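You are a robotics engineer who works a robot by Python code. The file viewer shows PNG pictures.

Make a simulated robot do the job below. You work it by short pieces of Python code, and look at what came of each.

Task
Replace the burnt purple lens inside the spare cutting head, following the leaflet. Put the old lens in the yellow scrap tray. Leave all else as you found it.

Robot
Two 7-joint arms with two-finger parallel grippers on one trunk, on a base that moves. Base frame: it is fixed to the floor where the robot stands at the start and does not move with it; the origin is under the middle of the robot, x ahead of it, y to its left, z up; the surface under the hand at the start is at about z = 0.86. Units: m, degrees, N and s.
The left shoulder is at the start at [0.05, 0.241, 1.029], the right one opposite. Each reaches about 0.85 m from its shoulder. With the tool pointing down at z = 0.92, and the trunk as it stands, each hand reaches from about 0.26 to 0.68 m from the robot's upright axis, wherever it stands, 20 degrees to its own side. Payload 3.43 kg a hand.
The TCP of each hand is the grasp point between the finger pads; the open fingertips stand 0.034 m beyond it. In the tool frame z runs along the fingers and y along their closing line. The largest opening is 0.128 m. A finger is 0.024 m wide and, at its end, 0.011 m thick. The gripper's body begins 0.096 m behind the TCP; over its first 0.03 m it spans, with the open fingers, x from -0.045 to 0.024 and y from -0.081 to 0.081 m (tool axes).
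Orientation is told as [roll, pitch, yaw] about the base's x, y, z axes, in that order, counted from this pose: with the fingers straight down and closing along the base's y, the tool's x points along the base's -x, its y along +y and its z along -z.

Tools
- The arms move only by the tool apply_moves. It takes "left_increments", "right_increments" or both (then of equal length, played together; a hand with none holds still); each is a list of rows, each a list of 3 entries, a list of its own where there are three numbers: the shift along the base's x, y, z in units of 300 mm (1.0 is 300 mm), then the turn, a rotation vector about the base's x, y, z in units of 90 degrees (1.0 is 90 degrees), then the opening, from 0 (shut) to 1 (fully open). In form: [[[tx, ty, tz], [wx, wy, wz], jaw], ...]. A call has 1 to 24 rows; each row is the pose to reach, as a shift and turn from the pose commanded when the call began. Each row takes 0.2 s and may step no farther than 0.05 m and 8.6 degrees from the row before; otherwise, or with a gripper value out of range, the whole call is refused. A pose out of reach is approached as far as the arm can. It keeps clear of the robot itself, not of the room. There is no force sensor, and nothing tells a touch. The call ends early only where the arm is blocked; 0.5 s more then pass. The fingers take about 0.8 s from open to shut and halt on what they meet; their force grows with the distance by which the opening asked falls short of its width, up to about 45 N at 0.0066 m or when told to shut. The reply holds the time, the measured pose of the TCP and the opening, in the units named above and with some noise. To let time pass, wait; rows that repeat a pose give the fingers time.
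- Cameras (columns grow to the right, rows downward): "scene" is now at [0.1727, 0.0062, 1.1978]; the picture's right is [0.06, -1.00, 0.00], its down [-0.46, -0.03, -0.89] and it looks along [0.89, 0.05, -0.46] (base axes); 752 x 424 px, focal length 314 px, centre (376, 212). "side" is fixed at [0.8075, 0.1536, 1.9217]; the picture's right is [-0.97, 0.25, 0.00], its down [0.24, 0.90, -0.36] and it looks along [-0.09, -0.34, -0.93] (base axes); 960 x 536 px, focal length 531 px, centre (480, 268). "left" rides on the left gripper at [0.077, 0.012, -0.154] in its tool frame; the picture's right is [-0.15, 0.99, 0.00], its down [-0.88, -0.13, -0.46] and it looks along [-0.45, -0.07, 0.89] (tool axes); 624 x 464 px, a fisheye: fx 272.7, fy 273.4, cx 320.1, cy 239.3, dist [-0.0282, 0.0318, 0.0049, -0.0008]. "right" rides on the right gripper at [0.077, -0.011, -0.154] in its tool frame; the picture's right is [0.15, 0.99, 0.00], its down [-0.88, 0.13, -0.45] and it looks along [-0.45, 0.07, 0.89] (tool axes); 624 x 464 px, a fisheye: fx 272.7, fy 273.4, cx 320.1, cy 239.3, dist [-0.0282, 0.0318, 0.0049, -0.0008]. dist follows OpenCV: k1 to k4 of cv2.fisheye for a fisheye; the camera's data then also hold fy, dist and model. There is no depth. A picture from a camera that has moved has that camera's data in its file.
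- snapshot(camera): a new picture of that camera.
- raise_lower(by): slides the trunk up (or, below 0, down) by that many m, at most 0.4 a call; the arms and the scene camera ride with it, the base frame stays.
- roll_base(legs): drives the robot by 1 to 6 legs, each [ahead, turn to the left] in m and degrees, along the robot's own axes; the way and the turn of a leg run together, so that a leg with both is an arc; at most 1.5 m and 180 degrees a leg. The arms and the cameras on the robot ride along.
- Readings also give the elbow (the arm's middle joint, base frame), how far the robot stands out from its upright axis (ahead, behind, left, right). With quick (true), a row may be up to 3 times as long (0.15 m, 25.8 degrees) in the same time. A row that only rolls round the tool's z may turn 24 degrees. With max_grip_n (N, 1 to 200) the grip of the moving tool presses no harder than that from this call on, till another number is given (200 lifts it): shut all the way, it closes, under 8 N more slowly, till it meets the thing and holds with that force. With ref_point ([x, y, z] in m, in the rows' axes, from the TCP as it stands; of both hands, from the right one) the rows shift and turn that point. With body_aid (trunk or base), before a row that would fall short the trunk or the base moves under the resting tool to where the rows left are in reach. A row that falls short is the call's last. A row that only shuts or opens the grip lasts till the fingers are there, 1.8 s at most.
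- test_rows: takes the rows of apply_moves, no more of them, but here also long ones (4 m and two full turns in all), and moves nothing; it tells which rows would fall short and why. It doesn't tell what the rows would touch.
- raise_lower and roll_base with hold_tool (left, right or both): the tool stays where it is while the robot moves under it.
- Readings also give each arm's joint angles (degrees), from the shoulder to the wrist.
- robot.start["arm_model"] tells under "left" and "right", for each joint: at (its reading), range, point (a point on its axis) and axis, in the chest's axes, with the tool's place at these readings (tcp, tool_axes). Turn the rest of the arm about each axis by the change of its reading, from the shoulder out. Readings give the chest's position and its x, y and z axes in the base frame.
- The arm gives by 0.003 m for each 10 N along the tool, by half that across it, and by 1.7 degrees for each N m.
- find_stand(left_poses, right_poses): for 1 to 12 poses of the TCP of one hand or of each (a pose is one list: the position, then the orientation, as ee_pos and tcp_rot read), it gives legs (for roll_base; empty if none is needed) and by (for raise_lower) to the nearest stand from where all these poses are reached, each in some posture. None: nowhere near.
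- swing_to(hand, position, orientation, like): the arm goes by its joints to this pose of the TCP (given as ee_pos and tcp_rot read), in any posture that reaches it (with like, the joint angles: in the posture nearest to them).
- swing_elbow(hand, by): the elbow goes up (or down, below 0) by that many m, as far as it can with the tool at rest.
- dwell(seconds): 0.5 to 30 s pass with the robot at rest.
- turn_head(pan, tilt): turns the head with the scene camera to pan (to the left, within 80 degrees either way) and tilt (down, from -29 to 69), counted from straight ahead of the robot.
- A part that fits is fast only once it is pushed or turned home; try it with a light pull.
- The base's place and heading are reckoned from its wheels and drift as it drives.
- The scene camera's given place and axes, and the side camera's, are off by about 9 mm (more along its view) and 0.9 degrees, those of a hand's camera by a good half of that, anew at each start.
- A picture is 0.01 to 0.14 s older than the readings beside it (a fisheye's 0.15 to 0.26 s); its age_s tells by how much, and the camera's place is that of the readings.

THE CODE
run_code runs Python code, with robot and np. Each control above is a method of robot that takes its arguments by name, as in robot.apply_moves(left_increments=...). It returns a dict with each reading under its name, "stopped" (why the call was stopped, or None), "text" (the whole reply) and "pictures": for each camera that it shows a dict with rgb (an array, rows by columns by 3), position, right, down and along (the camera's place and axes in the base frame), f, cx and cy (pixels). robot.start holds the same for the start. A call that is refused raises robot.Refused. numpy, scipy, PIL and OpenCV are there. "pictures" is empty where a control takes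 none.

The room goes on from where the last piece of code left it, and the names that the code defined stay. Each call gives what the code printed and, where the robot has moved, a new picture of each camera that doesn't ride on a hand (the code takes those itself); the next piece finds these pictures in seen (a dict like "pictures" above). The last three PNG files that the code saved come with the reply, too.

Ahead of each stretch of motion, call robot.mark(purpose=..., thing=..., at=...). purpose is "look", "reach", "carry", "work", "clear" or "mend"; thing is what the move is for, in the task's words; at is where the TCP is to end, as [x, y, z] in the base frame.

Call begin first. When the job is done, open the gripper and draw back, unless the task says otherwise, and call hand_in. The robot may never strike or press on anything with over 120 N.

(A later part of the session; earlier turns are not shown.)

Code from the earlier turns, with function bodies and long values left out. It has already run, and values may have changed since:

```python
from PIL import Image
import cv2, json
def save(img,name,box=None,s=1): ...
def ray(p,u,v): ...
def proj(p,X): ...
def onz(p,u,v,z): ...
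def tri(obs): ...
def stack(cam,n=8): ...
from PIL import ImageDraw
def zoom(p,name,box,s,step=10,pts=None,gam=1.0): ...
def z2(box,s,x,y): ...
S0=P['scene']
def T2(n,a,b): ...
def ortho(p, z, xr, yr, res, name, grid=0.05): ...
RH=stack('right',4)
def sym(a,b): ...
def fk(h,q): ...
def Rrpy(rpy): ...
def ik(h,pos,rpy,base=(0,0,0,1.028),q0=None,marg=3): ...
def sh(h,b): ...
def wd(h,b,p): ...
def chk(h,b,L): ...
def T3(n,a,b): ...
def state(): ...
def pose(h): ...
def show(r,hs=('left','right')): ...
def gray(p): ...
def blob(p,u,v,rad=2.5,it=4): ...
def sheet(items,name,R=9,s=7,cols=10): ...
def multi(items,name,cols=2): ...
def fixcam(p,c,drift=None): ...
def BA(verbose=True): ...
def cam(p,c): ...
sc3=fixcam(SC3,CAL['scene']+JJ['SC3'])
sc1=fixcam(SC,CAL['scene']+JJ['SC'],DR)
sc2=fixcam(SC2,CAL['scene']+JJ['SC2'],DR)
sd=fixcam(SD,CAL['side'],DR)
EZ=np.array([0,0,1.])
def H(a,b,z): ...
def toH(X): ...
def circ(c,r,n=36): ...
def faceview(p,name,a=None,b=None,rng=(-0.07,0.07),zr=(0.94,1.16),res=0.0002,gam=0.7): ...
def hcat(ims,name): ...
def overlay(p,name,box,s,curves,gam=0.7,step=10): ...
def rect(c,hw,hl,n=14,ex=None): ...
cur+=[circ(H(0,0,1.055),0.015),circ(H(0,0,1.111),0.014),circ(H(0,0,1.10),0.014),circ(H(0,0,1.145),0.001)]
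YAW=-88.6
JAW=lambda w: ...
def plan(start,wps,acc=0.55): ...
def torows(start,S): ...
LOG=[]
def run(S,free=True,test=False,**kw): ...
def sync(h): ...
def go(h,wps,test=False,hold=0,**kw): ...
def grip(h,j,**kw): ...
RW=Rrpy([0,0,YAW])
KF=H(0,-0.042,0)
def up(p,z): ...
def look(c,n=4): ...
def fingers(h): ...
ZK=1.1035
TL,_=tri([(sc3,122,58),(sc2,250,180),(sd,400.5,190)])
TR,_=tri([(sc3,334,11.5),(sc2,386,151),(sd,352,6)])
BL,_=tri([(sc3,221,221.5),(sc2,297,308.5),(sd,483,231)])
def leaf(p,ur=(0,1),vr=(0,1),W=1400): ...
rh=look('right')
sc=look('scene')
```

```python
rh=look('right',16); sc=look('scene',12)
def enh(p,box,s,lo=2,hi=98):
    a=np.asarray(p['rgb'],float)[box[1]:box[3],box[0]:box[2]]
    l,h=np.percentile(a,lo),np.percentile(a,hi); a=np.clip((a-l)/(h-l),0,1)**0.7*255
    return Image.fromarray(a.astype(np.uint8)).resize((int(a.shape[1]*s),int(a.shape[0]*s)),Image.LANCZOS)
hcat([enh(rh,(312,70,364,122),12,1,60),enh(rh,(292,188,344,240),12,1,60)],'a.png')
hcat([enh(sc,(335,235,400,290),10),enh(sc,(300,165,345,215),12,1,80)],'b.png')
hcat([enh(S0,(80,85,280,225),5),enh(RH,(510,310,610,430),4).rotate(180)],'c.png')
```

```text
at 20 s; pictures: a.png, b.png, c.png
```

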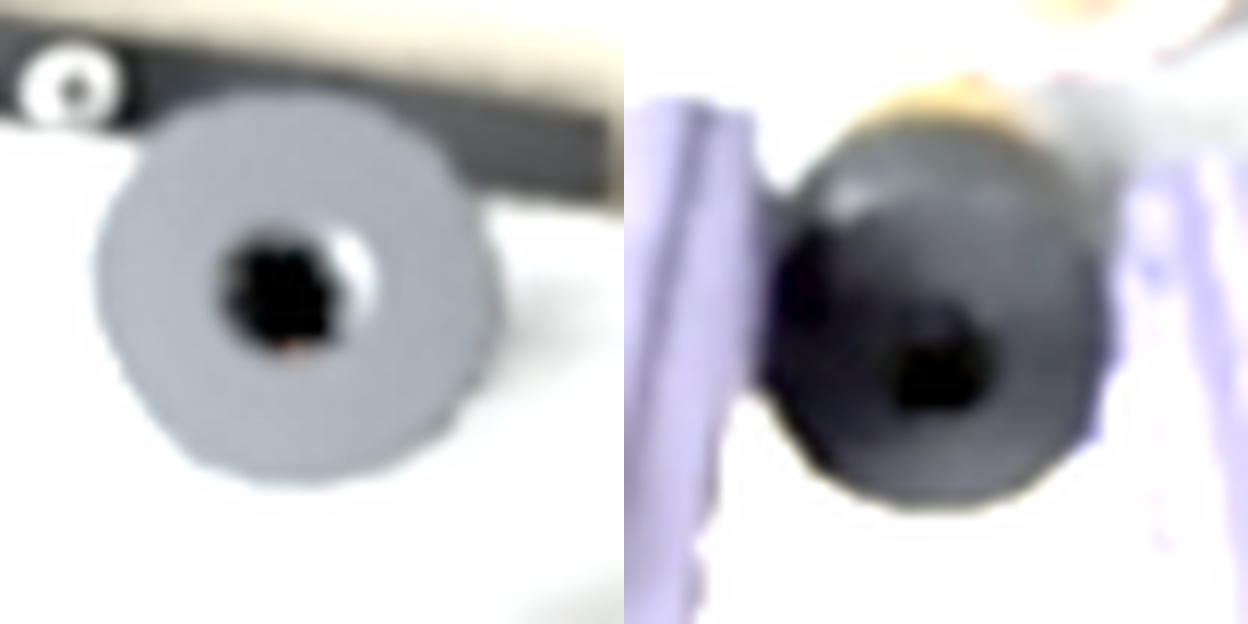

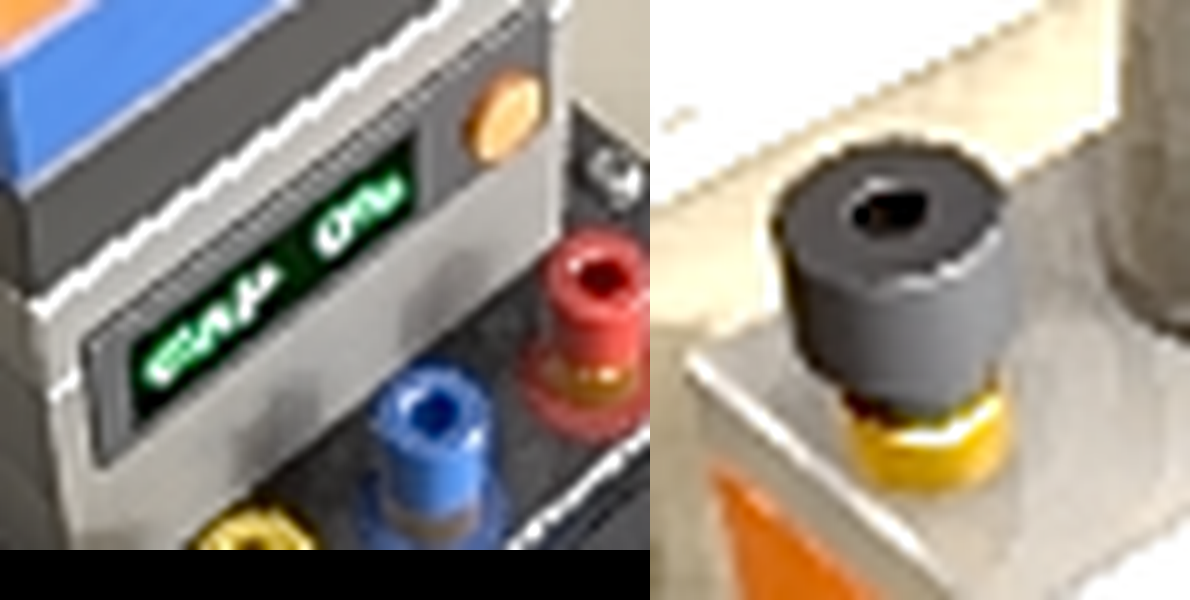

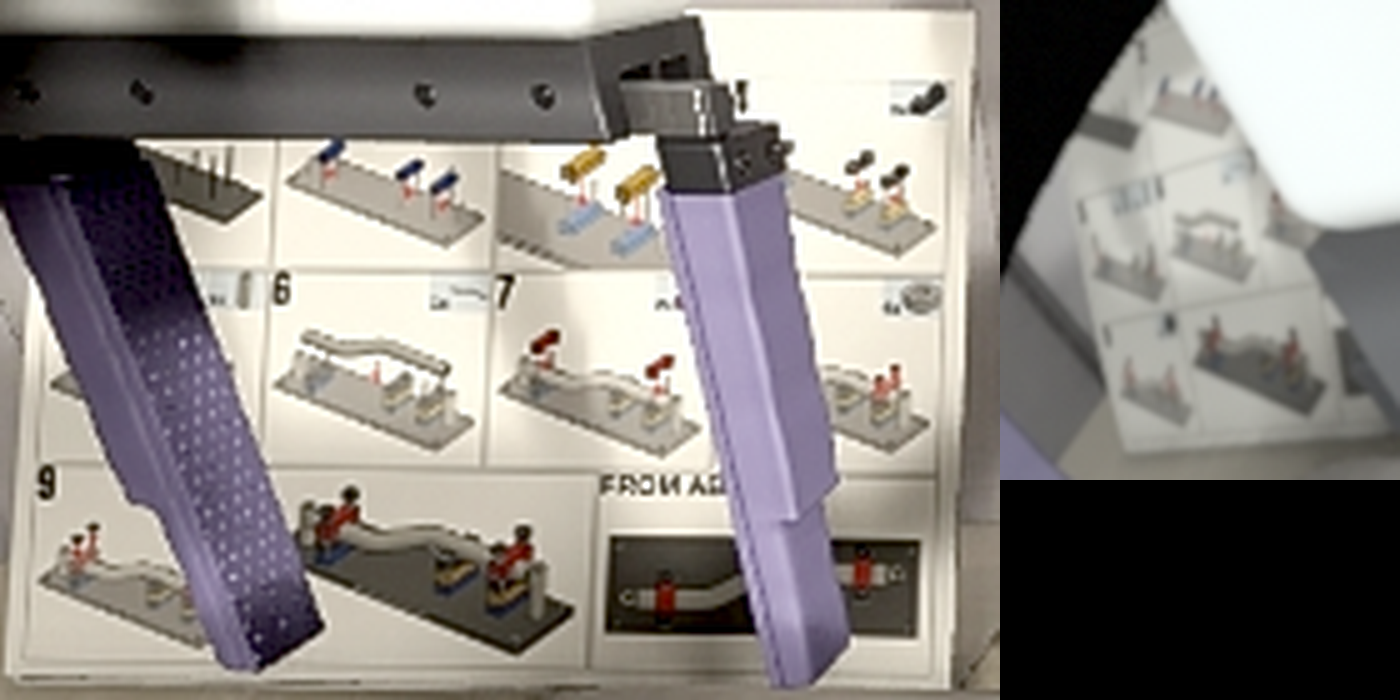

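```python
import time
def look(c,n=4):
    time.sleep(0.3); return cam(stack(c,n),c)
print([x['chest position'] for x in LOG])
KF=np.array([0.4100,-0.4745,0])
robot.mark(purpose="mend", thing="far knob (grip anew after the fingers slid)", at=list(up(KF,1.102)))
run({'right':[(up(KF,1.110),RW,0.0),(up(KF,1.110),RW,JAW(0.030)),(up(KF,1.110),RW,JAW(0.030))]+plan([up(KF,1.110),RW,JAW(0.030)],[dict(p=up(KF,1.102),R=Rrpy([0,0,YAW-35]))])})
rhA=look('right'); scA=look('scene')
hcat([overlay(rhA,None,(250,130,390,310),5,fingers('right')),overlay(scA,None,(295,70,435,250),5,cur+fingers('right'))],'a.png')
```

```text
[[0.0496, -0.1401, 1.1697], [0.0503, -0.1396, 1.1701], [0.0502, -0.1396, 1.1701], [0.0506, -0.1395, 1.1696], [0.0508, -0.1395, 1.1698]]
t 22.2 right rows 10 pos [ 0.4107 -0.4741  1.1009] err mm [ 0.7  0.4 -1.1] deg [ 0.1  0.4 -0.1] open 0.0297 q [ 118    0 -102   62  -60   94  -42]
at 22 s; pictures: scene, side, a.png
```

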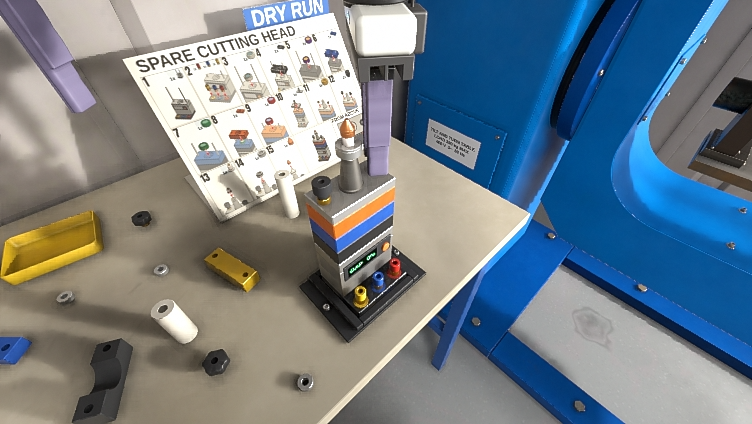

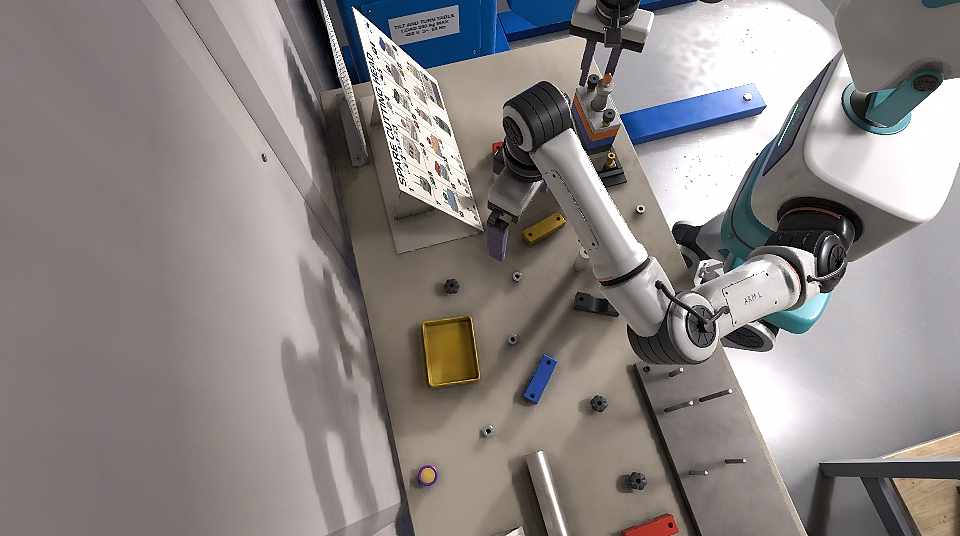

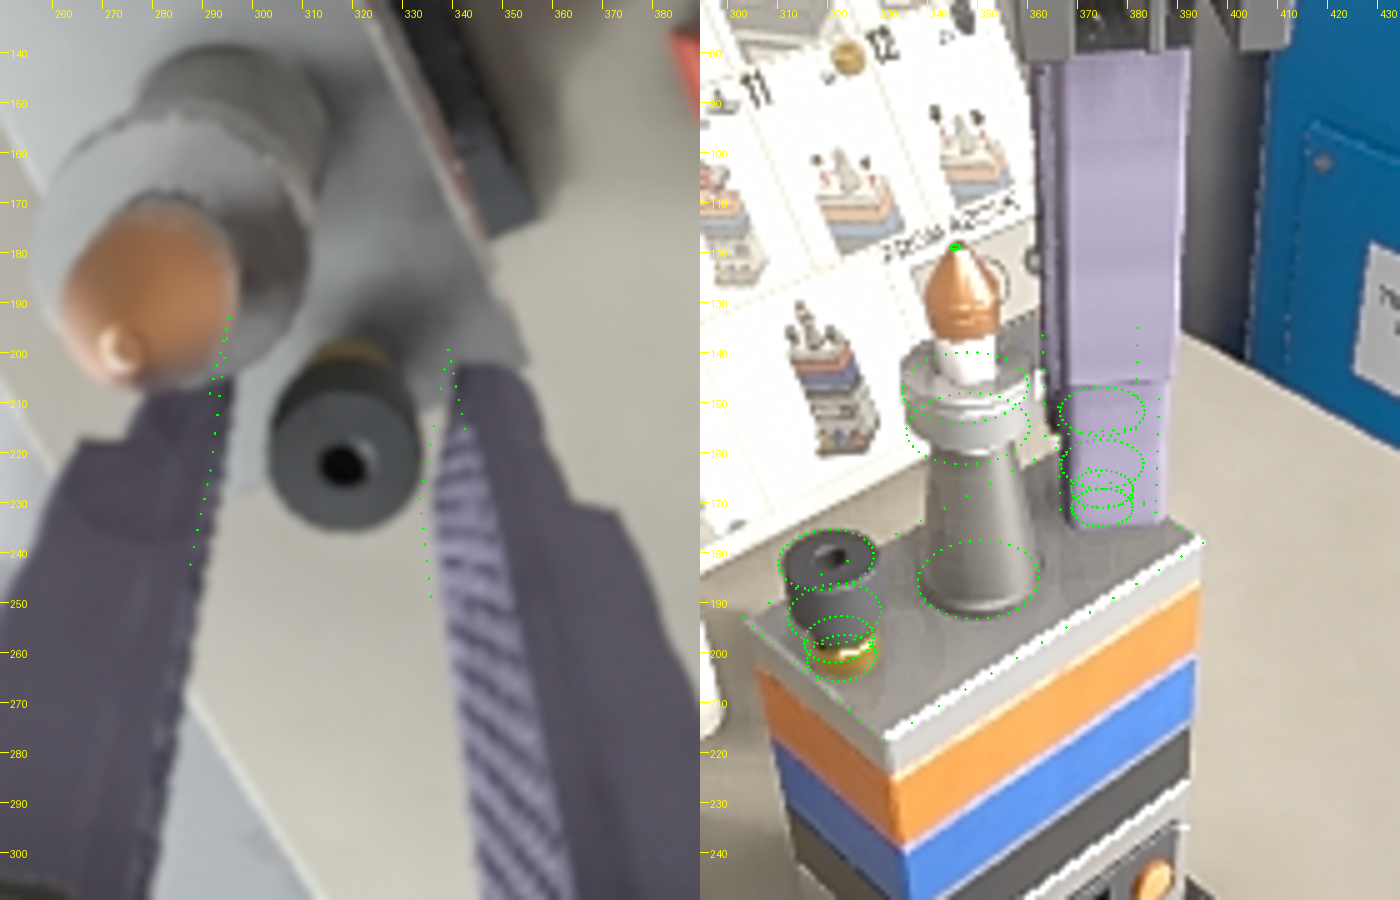

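```python
grip('right',0.0,max_grip_n=200)
rhB=look('right')
robot.mark(purpose="work", thing="far knob (turn it loose)", at=list(up(KF,1.103)))
go('right',[dict(p=up(KF,1.103),R=Rrpy([0,0,YAW+35]))])
rhC=look('right'); scC=look('scene')
hcat([enh(rhB,(285,185,350,250),10,1,70),enh(rhC,(285,185,350,250),10,1,70)],'a.png')
hcat([overlay(rhC,None,(250,130,390,310),5,fingers('right')),overlay(scC,None,(325,100,415,210),8,cur)],'b.png')
```

```text
t 23.0 right rows 1 pos [ 0.4109 -0.4748  1.1027] err mm [ 0.9 -0.3  0.7] deg [ 0.   0.2 -0.3] open 0.0204 q [ 118    0 -102   62  -60   94  -42] 
t 25.5 right rows 11 pos [ 0.4106 -0.4746  1.1029] err mm [ 0.6 -0.1 -0.1] deg [-0.3  0.  -0.1] open 0.0204 q [ 114    1  -95   62  -67   98 -110]
at 25 s; pictures: scene, side, a.png, b.png
```

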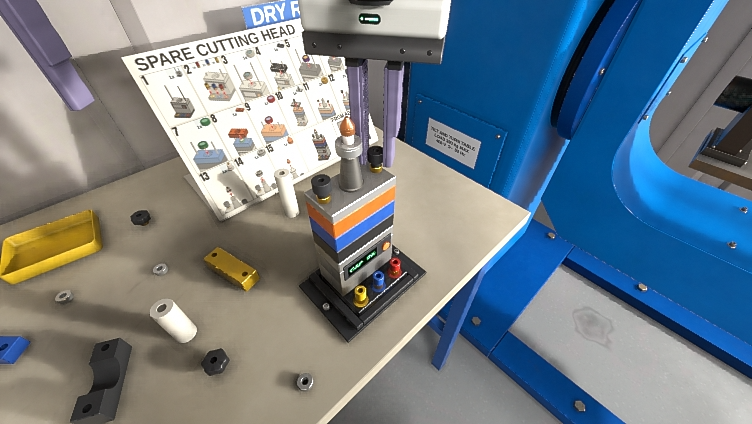

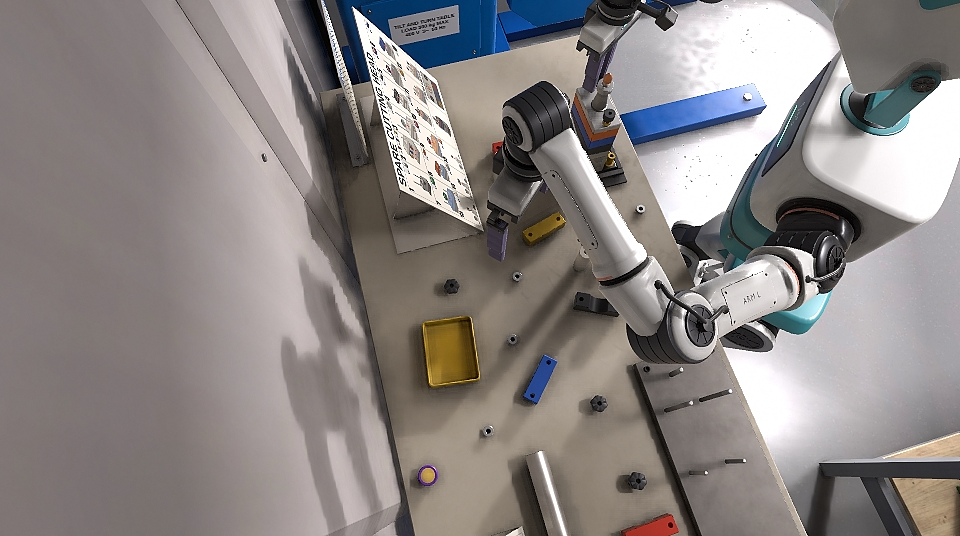

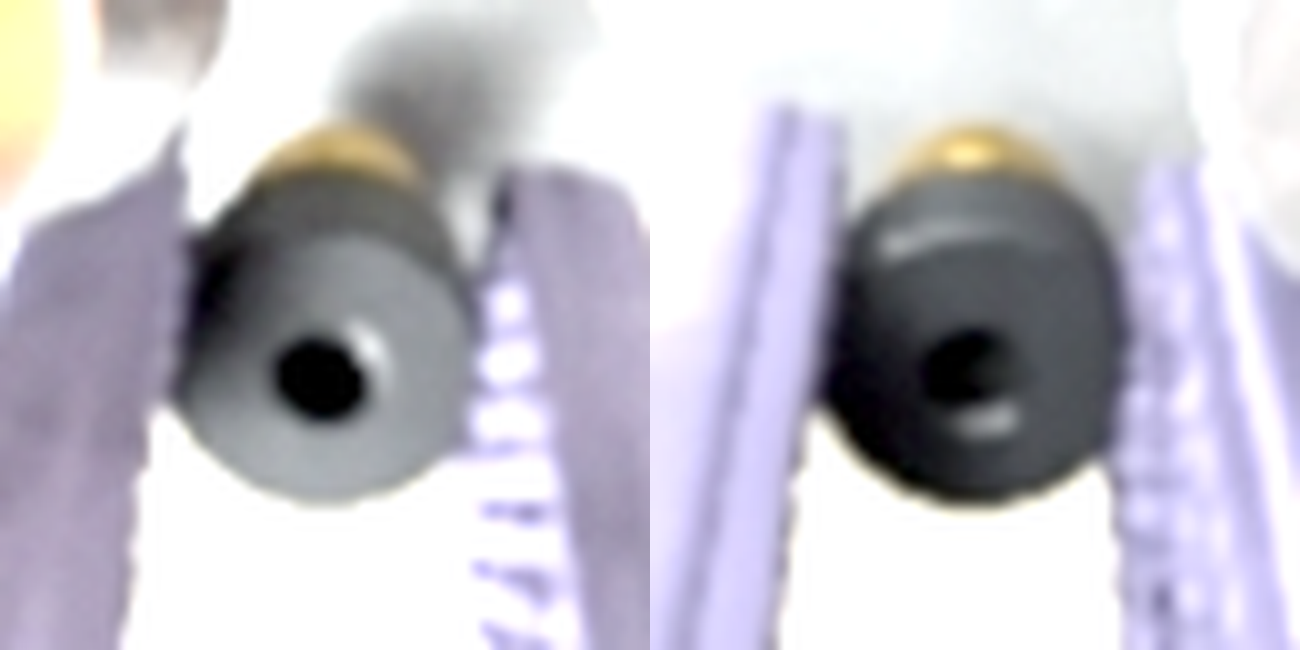

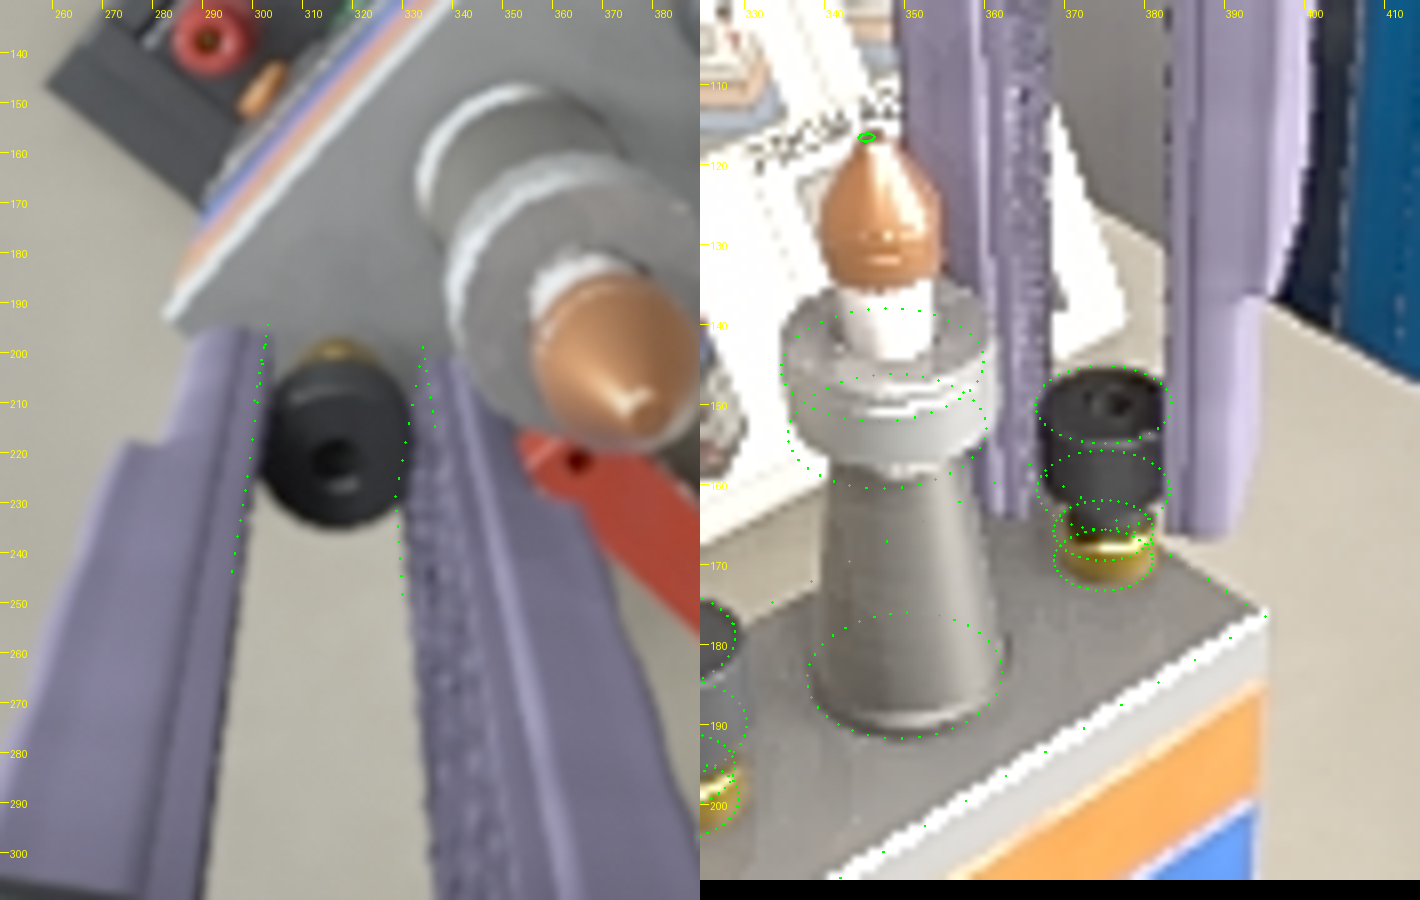

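```python
robot.mark(purpose="work", thing="far knob (pull it off its rod)", at=list(up(KF,1.135)))
go('right',[dict(p=up(KF,1.109),v=0.02)])
rhD=look('right'); scD=look('scene')
hcat([overlay(rhD,None,(250,130,390,310),5,fingers('right')),overlay(scD,None,(325,100,415,210),8,cur)],'b.png')
```

```text
t 26.0 right rows 2 pos [ 0.4107 -0.4747  1.1029] err mm [ 0.7 -0.2 -6.1] deg [-0.2  0.1 -0.1] open 0.0204 q [ 114    1  -95   62  -67   98 -110]
at 26 s; pictures: scene, side, b.png
```

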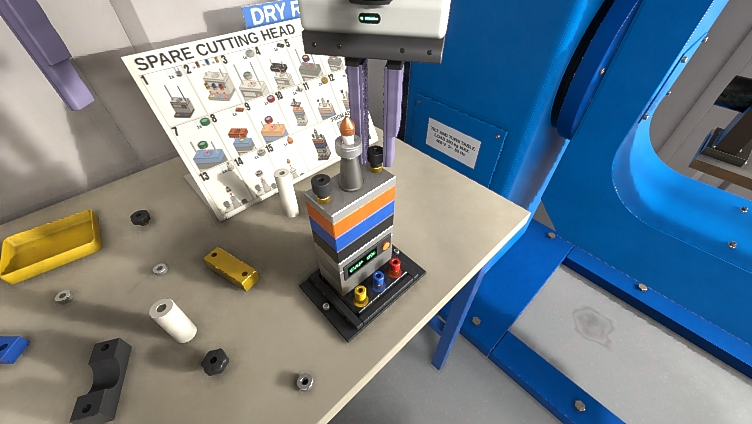

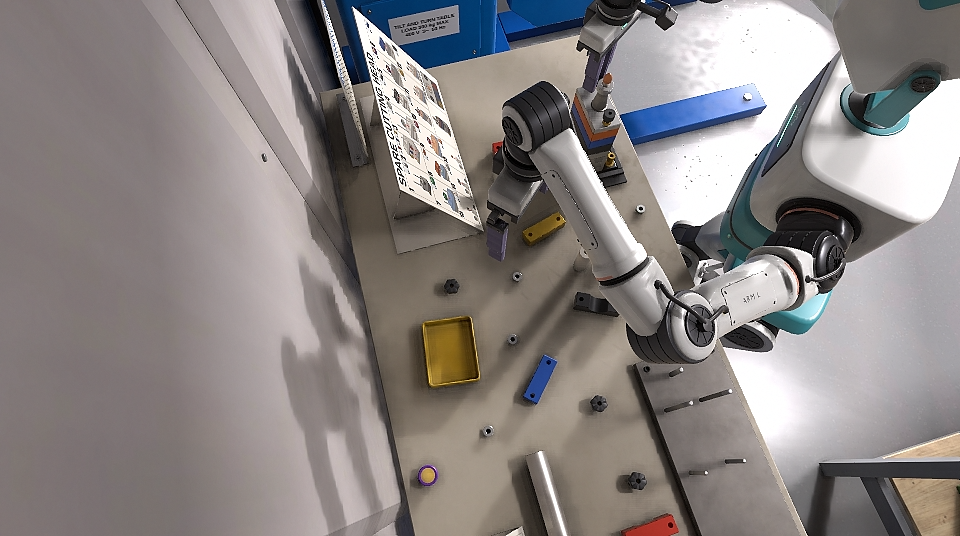

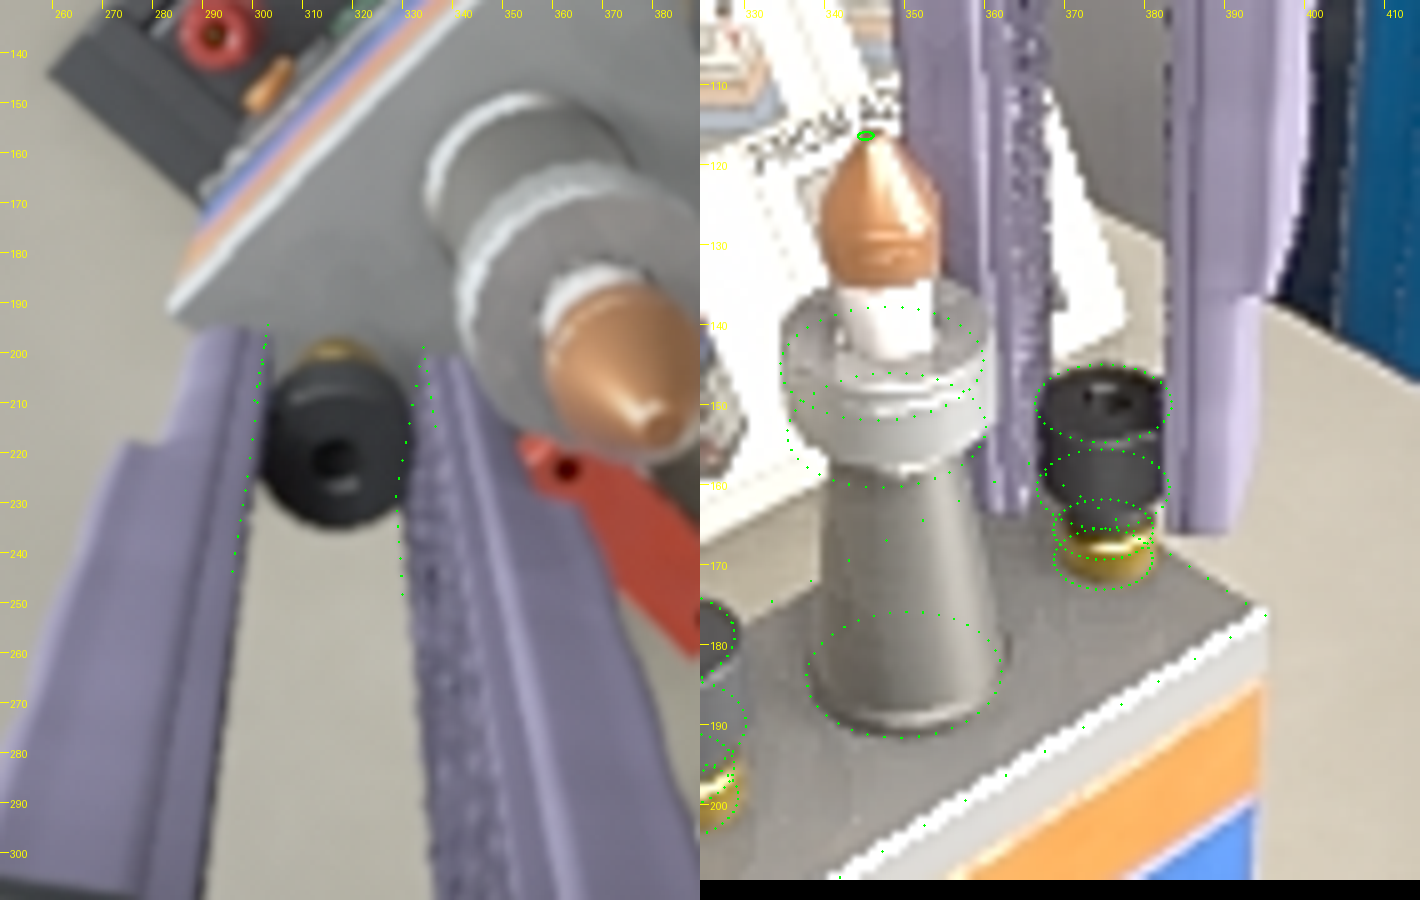

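```python
for z in (1.112,1.115,1.118):
    r=go('right',[dict(p=up(KF,z),v=0.015)])
    if r['right_ee_pos'][2]>1.1045: break
rhD=look('right'); scD=look('scene')
hcat([overlay(rhD,None,(250,130,390,310),5,fingers('right')),overlay(scD,None,(325,100,415,210),8,cur)],'b.png')
```

```text
t 26.7 right rows 2 pos [ 0.4104 -0.474   1.1049] err mm [ 0.4  0.5 -7.1] deg [-0.2  0.1 -0.1] open 0.0203 q [ 114    1  -94   62  -67   98 -110]
at 27 s; pictures: scene, side, b.png
```

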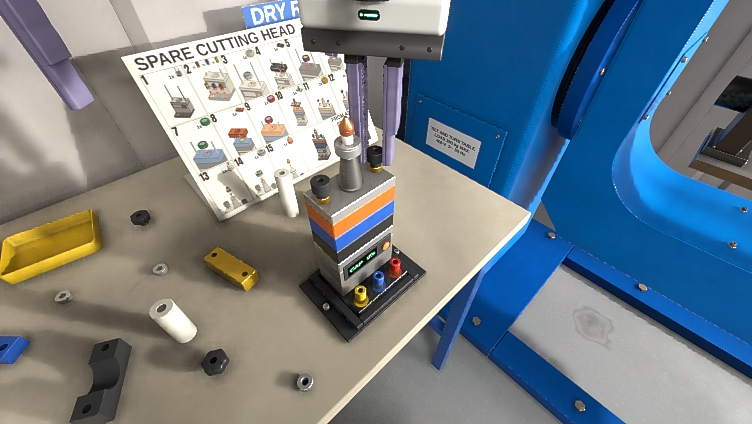

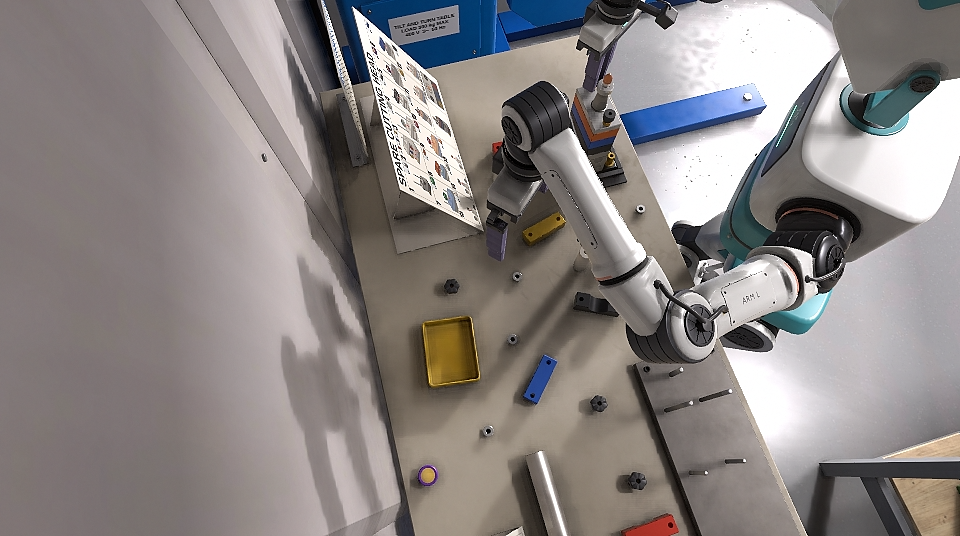

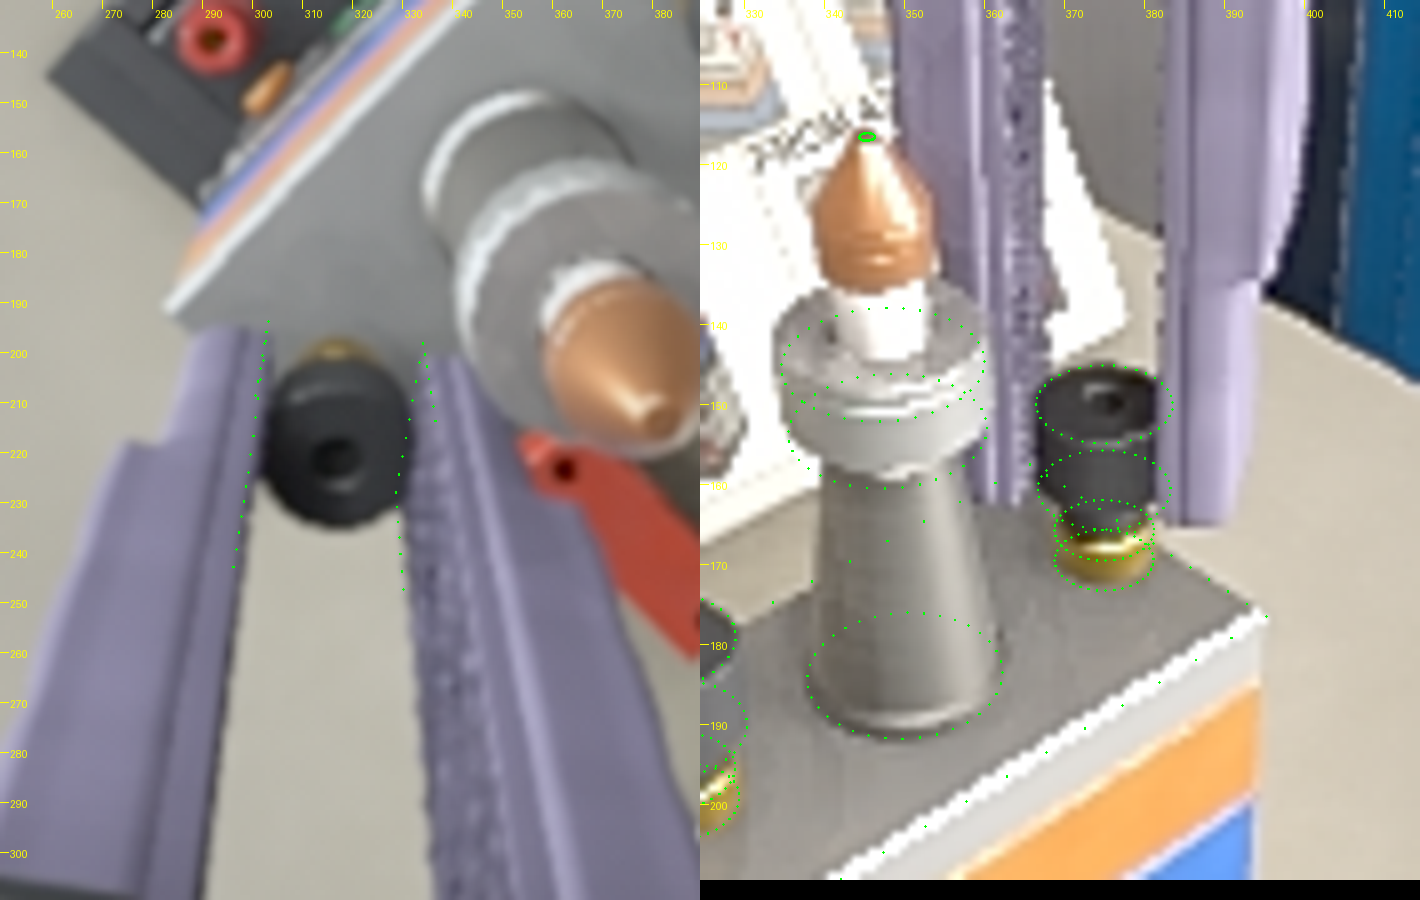

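```python
robot.mark(purpose="work", thing="far knob (turn it loose)", at=list(up(KF,1.108)))
r=go('right',[dict(R=Rrpy([0,0,YAW+41]),v=0.08)])
print(r['right_tcp_rot'],r['right_joint angles'])
rhD=look('right'); scD=look('scene')
hcat([overlay(rhD,None,(250,130,390,310),5,fingers('right')),overlay(scD,None,(325,100,415,210),8,cur)],'b.png')
```

```text
t 27.6 right rows 3 pos [ 0.4098 -0.4751  1.1057] err mm [-0.2 -0.6 -6.3] deg [ 0.1  0.2 -0.1] open 0.0202 q [ 114    1  -94   62  -68   98 -116] 
[-0.1, 0.2, -47.7] [113.7, 0.8, -93.7, 61.6, -67.5, 98.3, -116.4]
at 28 s; pictures: scene, side, b.png
```

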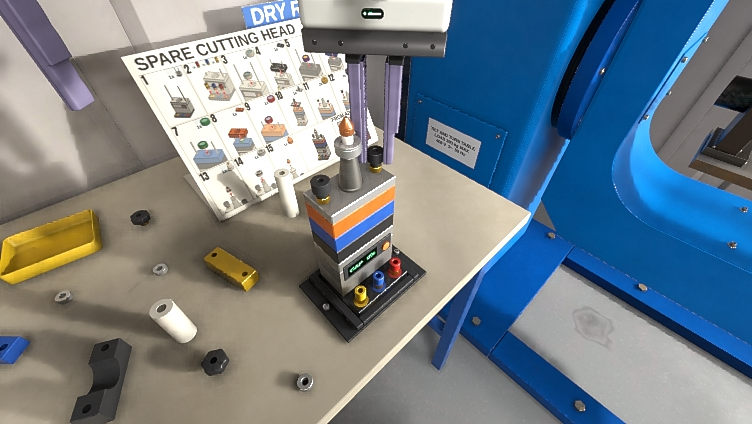

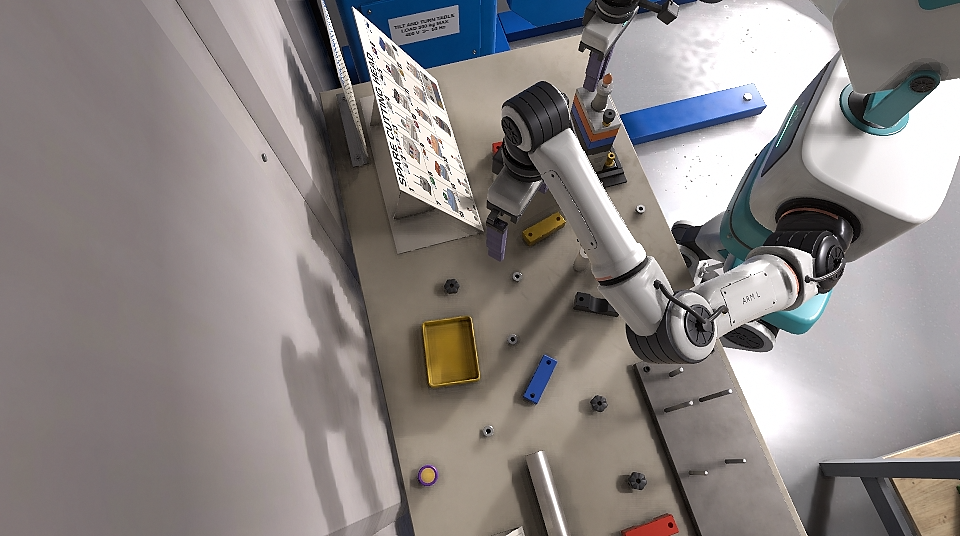

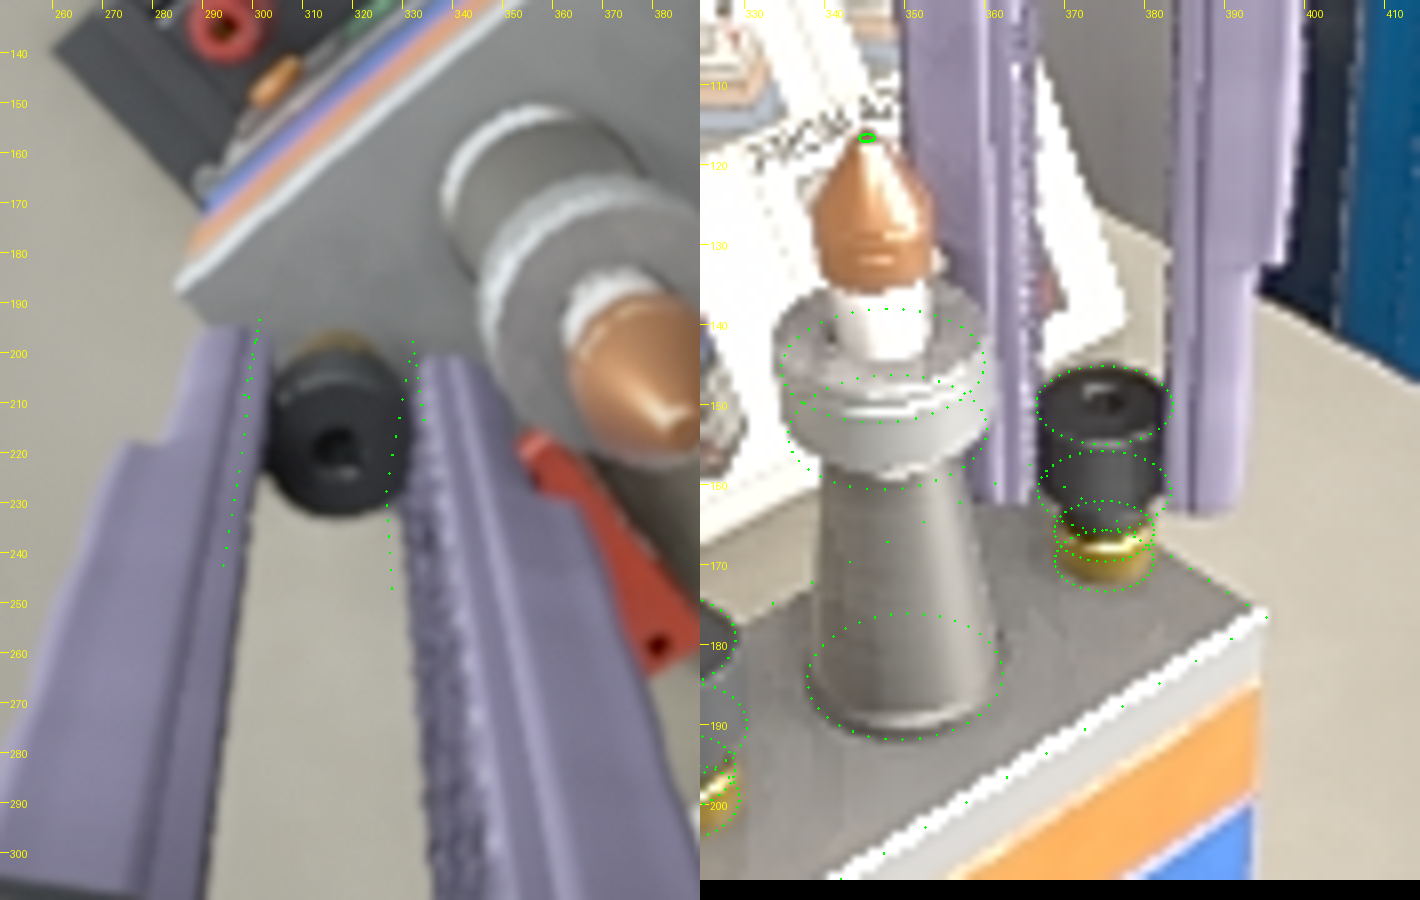

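```python
def Ry(d): return Rrpy([0,0,YAW+d])
def roll(p0,p1,a0,a1,j):
    n=int(np.ceil(abs(a1-a0)/20))+1
    s=[0.5-0.5*np.cos(np.pi*(i+1)/n) for i in range(n)]; s=[0.5*x+0.5*(i+1)/n for i,x in enumerate(s)]
    return [(p0+(p1-p0)*x,Ry(a0+(a1-a0)*x),j) for x in s]
jo=JAW(0.029)
p0=up(KF,1.1057); p1=up(KF,1.1022)
run({'right':[(p0,Ry(41),0.0),(p0,Ry(41),jo),(p1,Ry(41),jo)]+roll(p1,p1,41,-38,jo)})
grip('right',0.0)
p2=up(KF,1.1065)
run({'right':[(p2,Ry(-38),0.0)]+roll(p2,p2,-38,40,0.0)+[(p2,Ry(40),0.0)]})
rhE=look('right'); scE=look('scene')
hcat([overlay(rhE,None,(250,130,390,310),5,fingers('right')),overlay(scE,None,(325,100,415,210),8,cur)],'b.png')
```

```text
t 30.0 right rows 8 pos [ 0.4109 -0.4743  1.1035] err mm [0.9 0.2 1.3] deg [ 0.1  0.5 -0.3] open 0.0292 q [ 118    0 -103   61  -59   93  -40] 
t 30.8 right rows 1 pos [ 0.4099 -0.4748  1.1022] err mm [-0.1 -0.3  0. ] deg [ 0.1  0.4 -0.3] open 0.0205 q [ 118    0 -103   61  -59   93  -40] 
t 32.4 right rows 7 pos [ 0.4097 -0.4746  1.1025] err mm [-0.3 -0.1 -4. ] deg [-0.3  0.2 -0. ] open 0.0205 q [ 114    1  -95   62  -67   97 -116]
at 32 s; pictures: scene, side, b.png
```

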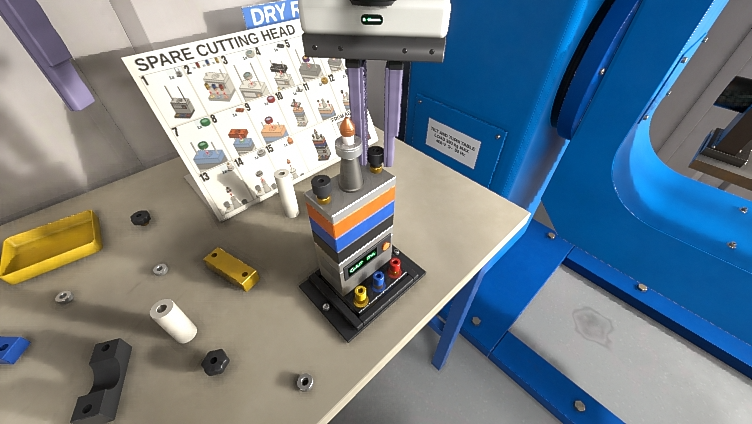

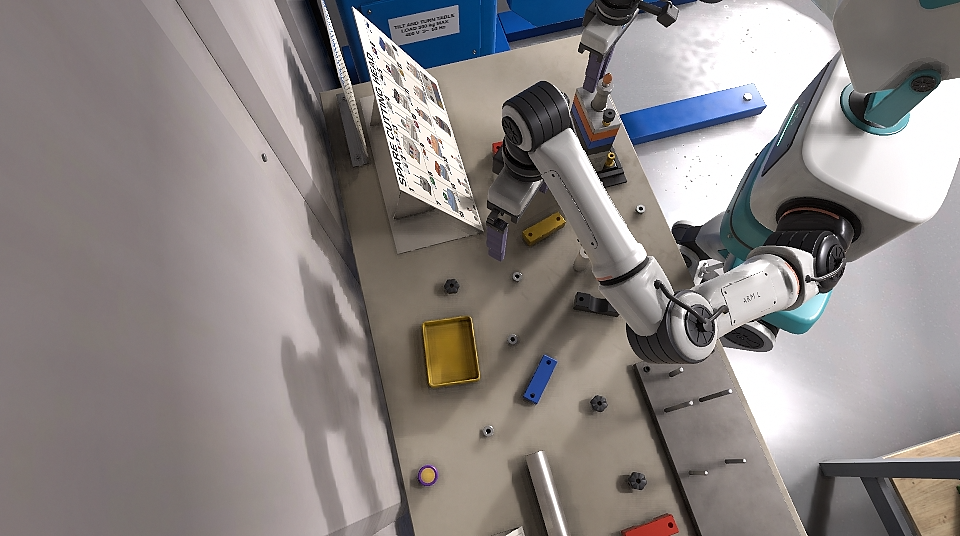

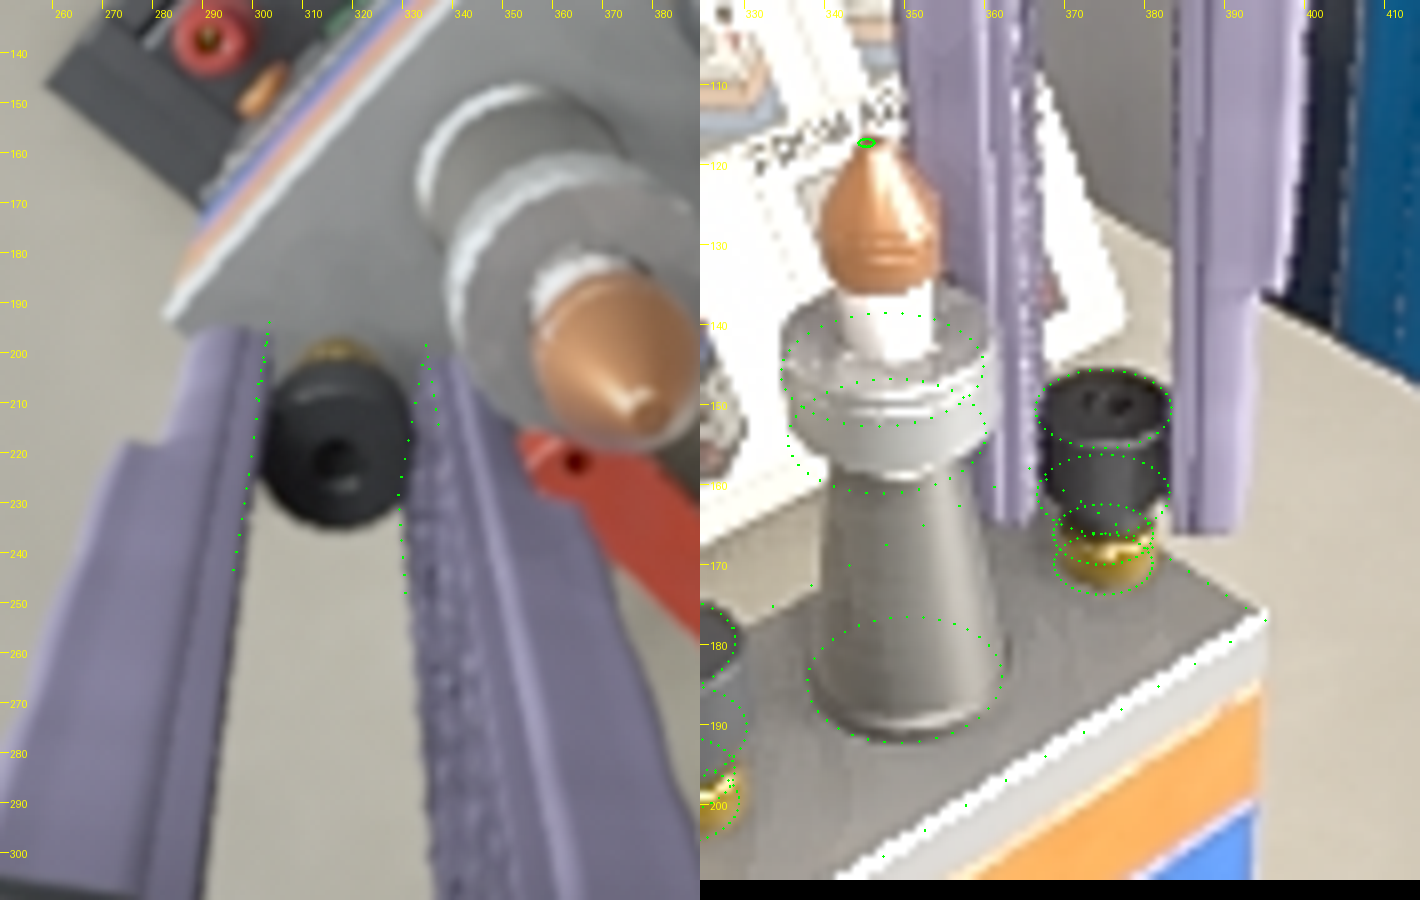

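```python
scE=look('scene',12)
def planeview(p,c,w=0.022,zr=(1.045,1.10),res=0.00008,gam=0.7):
    d=c-p['position']; d[2]=0; d/=np.linalg.norm(d); e=np.array([d[1],-d[0],0])
    zs=np.arange(zr[1],zr[0],-res); ts=np.arange(-w,w,res); Z,T=np.meshgrid(zs,ts,indexing='ij')
    uv=proj(p,up(c,0)+T[...,None]*e+Z[...,None]*EZ).astype(np.float32)
    im=cv2.remap(np.asarray(p['rgb'],np.float32),uv[...,0],uv[...,1],cv2.INTER_CUBIC)
    im=Image.fromarray((255*(np.clip(im,0,255)/255)**gam).astype(np.uint8)); dd=ImageDraw.Draw(im,'RGBA')
    for z in np.arange(np.ceil(zr[0]/0.005)*0.005,zr[1],0.005):
        r=(zr[1]-z)/res; dd.line([0,r,im.width,r],fill=(0,255,255,70)); dd.text((2,r-10),'%.3f'%z,fill=(255,255,0))
    return im
hcat([planeview(q,KF.copy(),w=0.018,zr=(1.04,1.10)) for q in (sc3,scC,scE)],'a.png')
rhE=look('right',12)
zoom(rhE,'b.png',(0,0,624,464),2,50,gam=0.8)
hcat([leaf(q,(0.0,0.55),(0.68,1.0),1400) for q in (rh,)],'c.png')
```

```text
at 32 s; pictures: a.png, b.png, c.png
```

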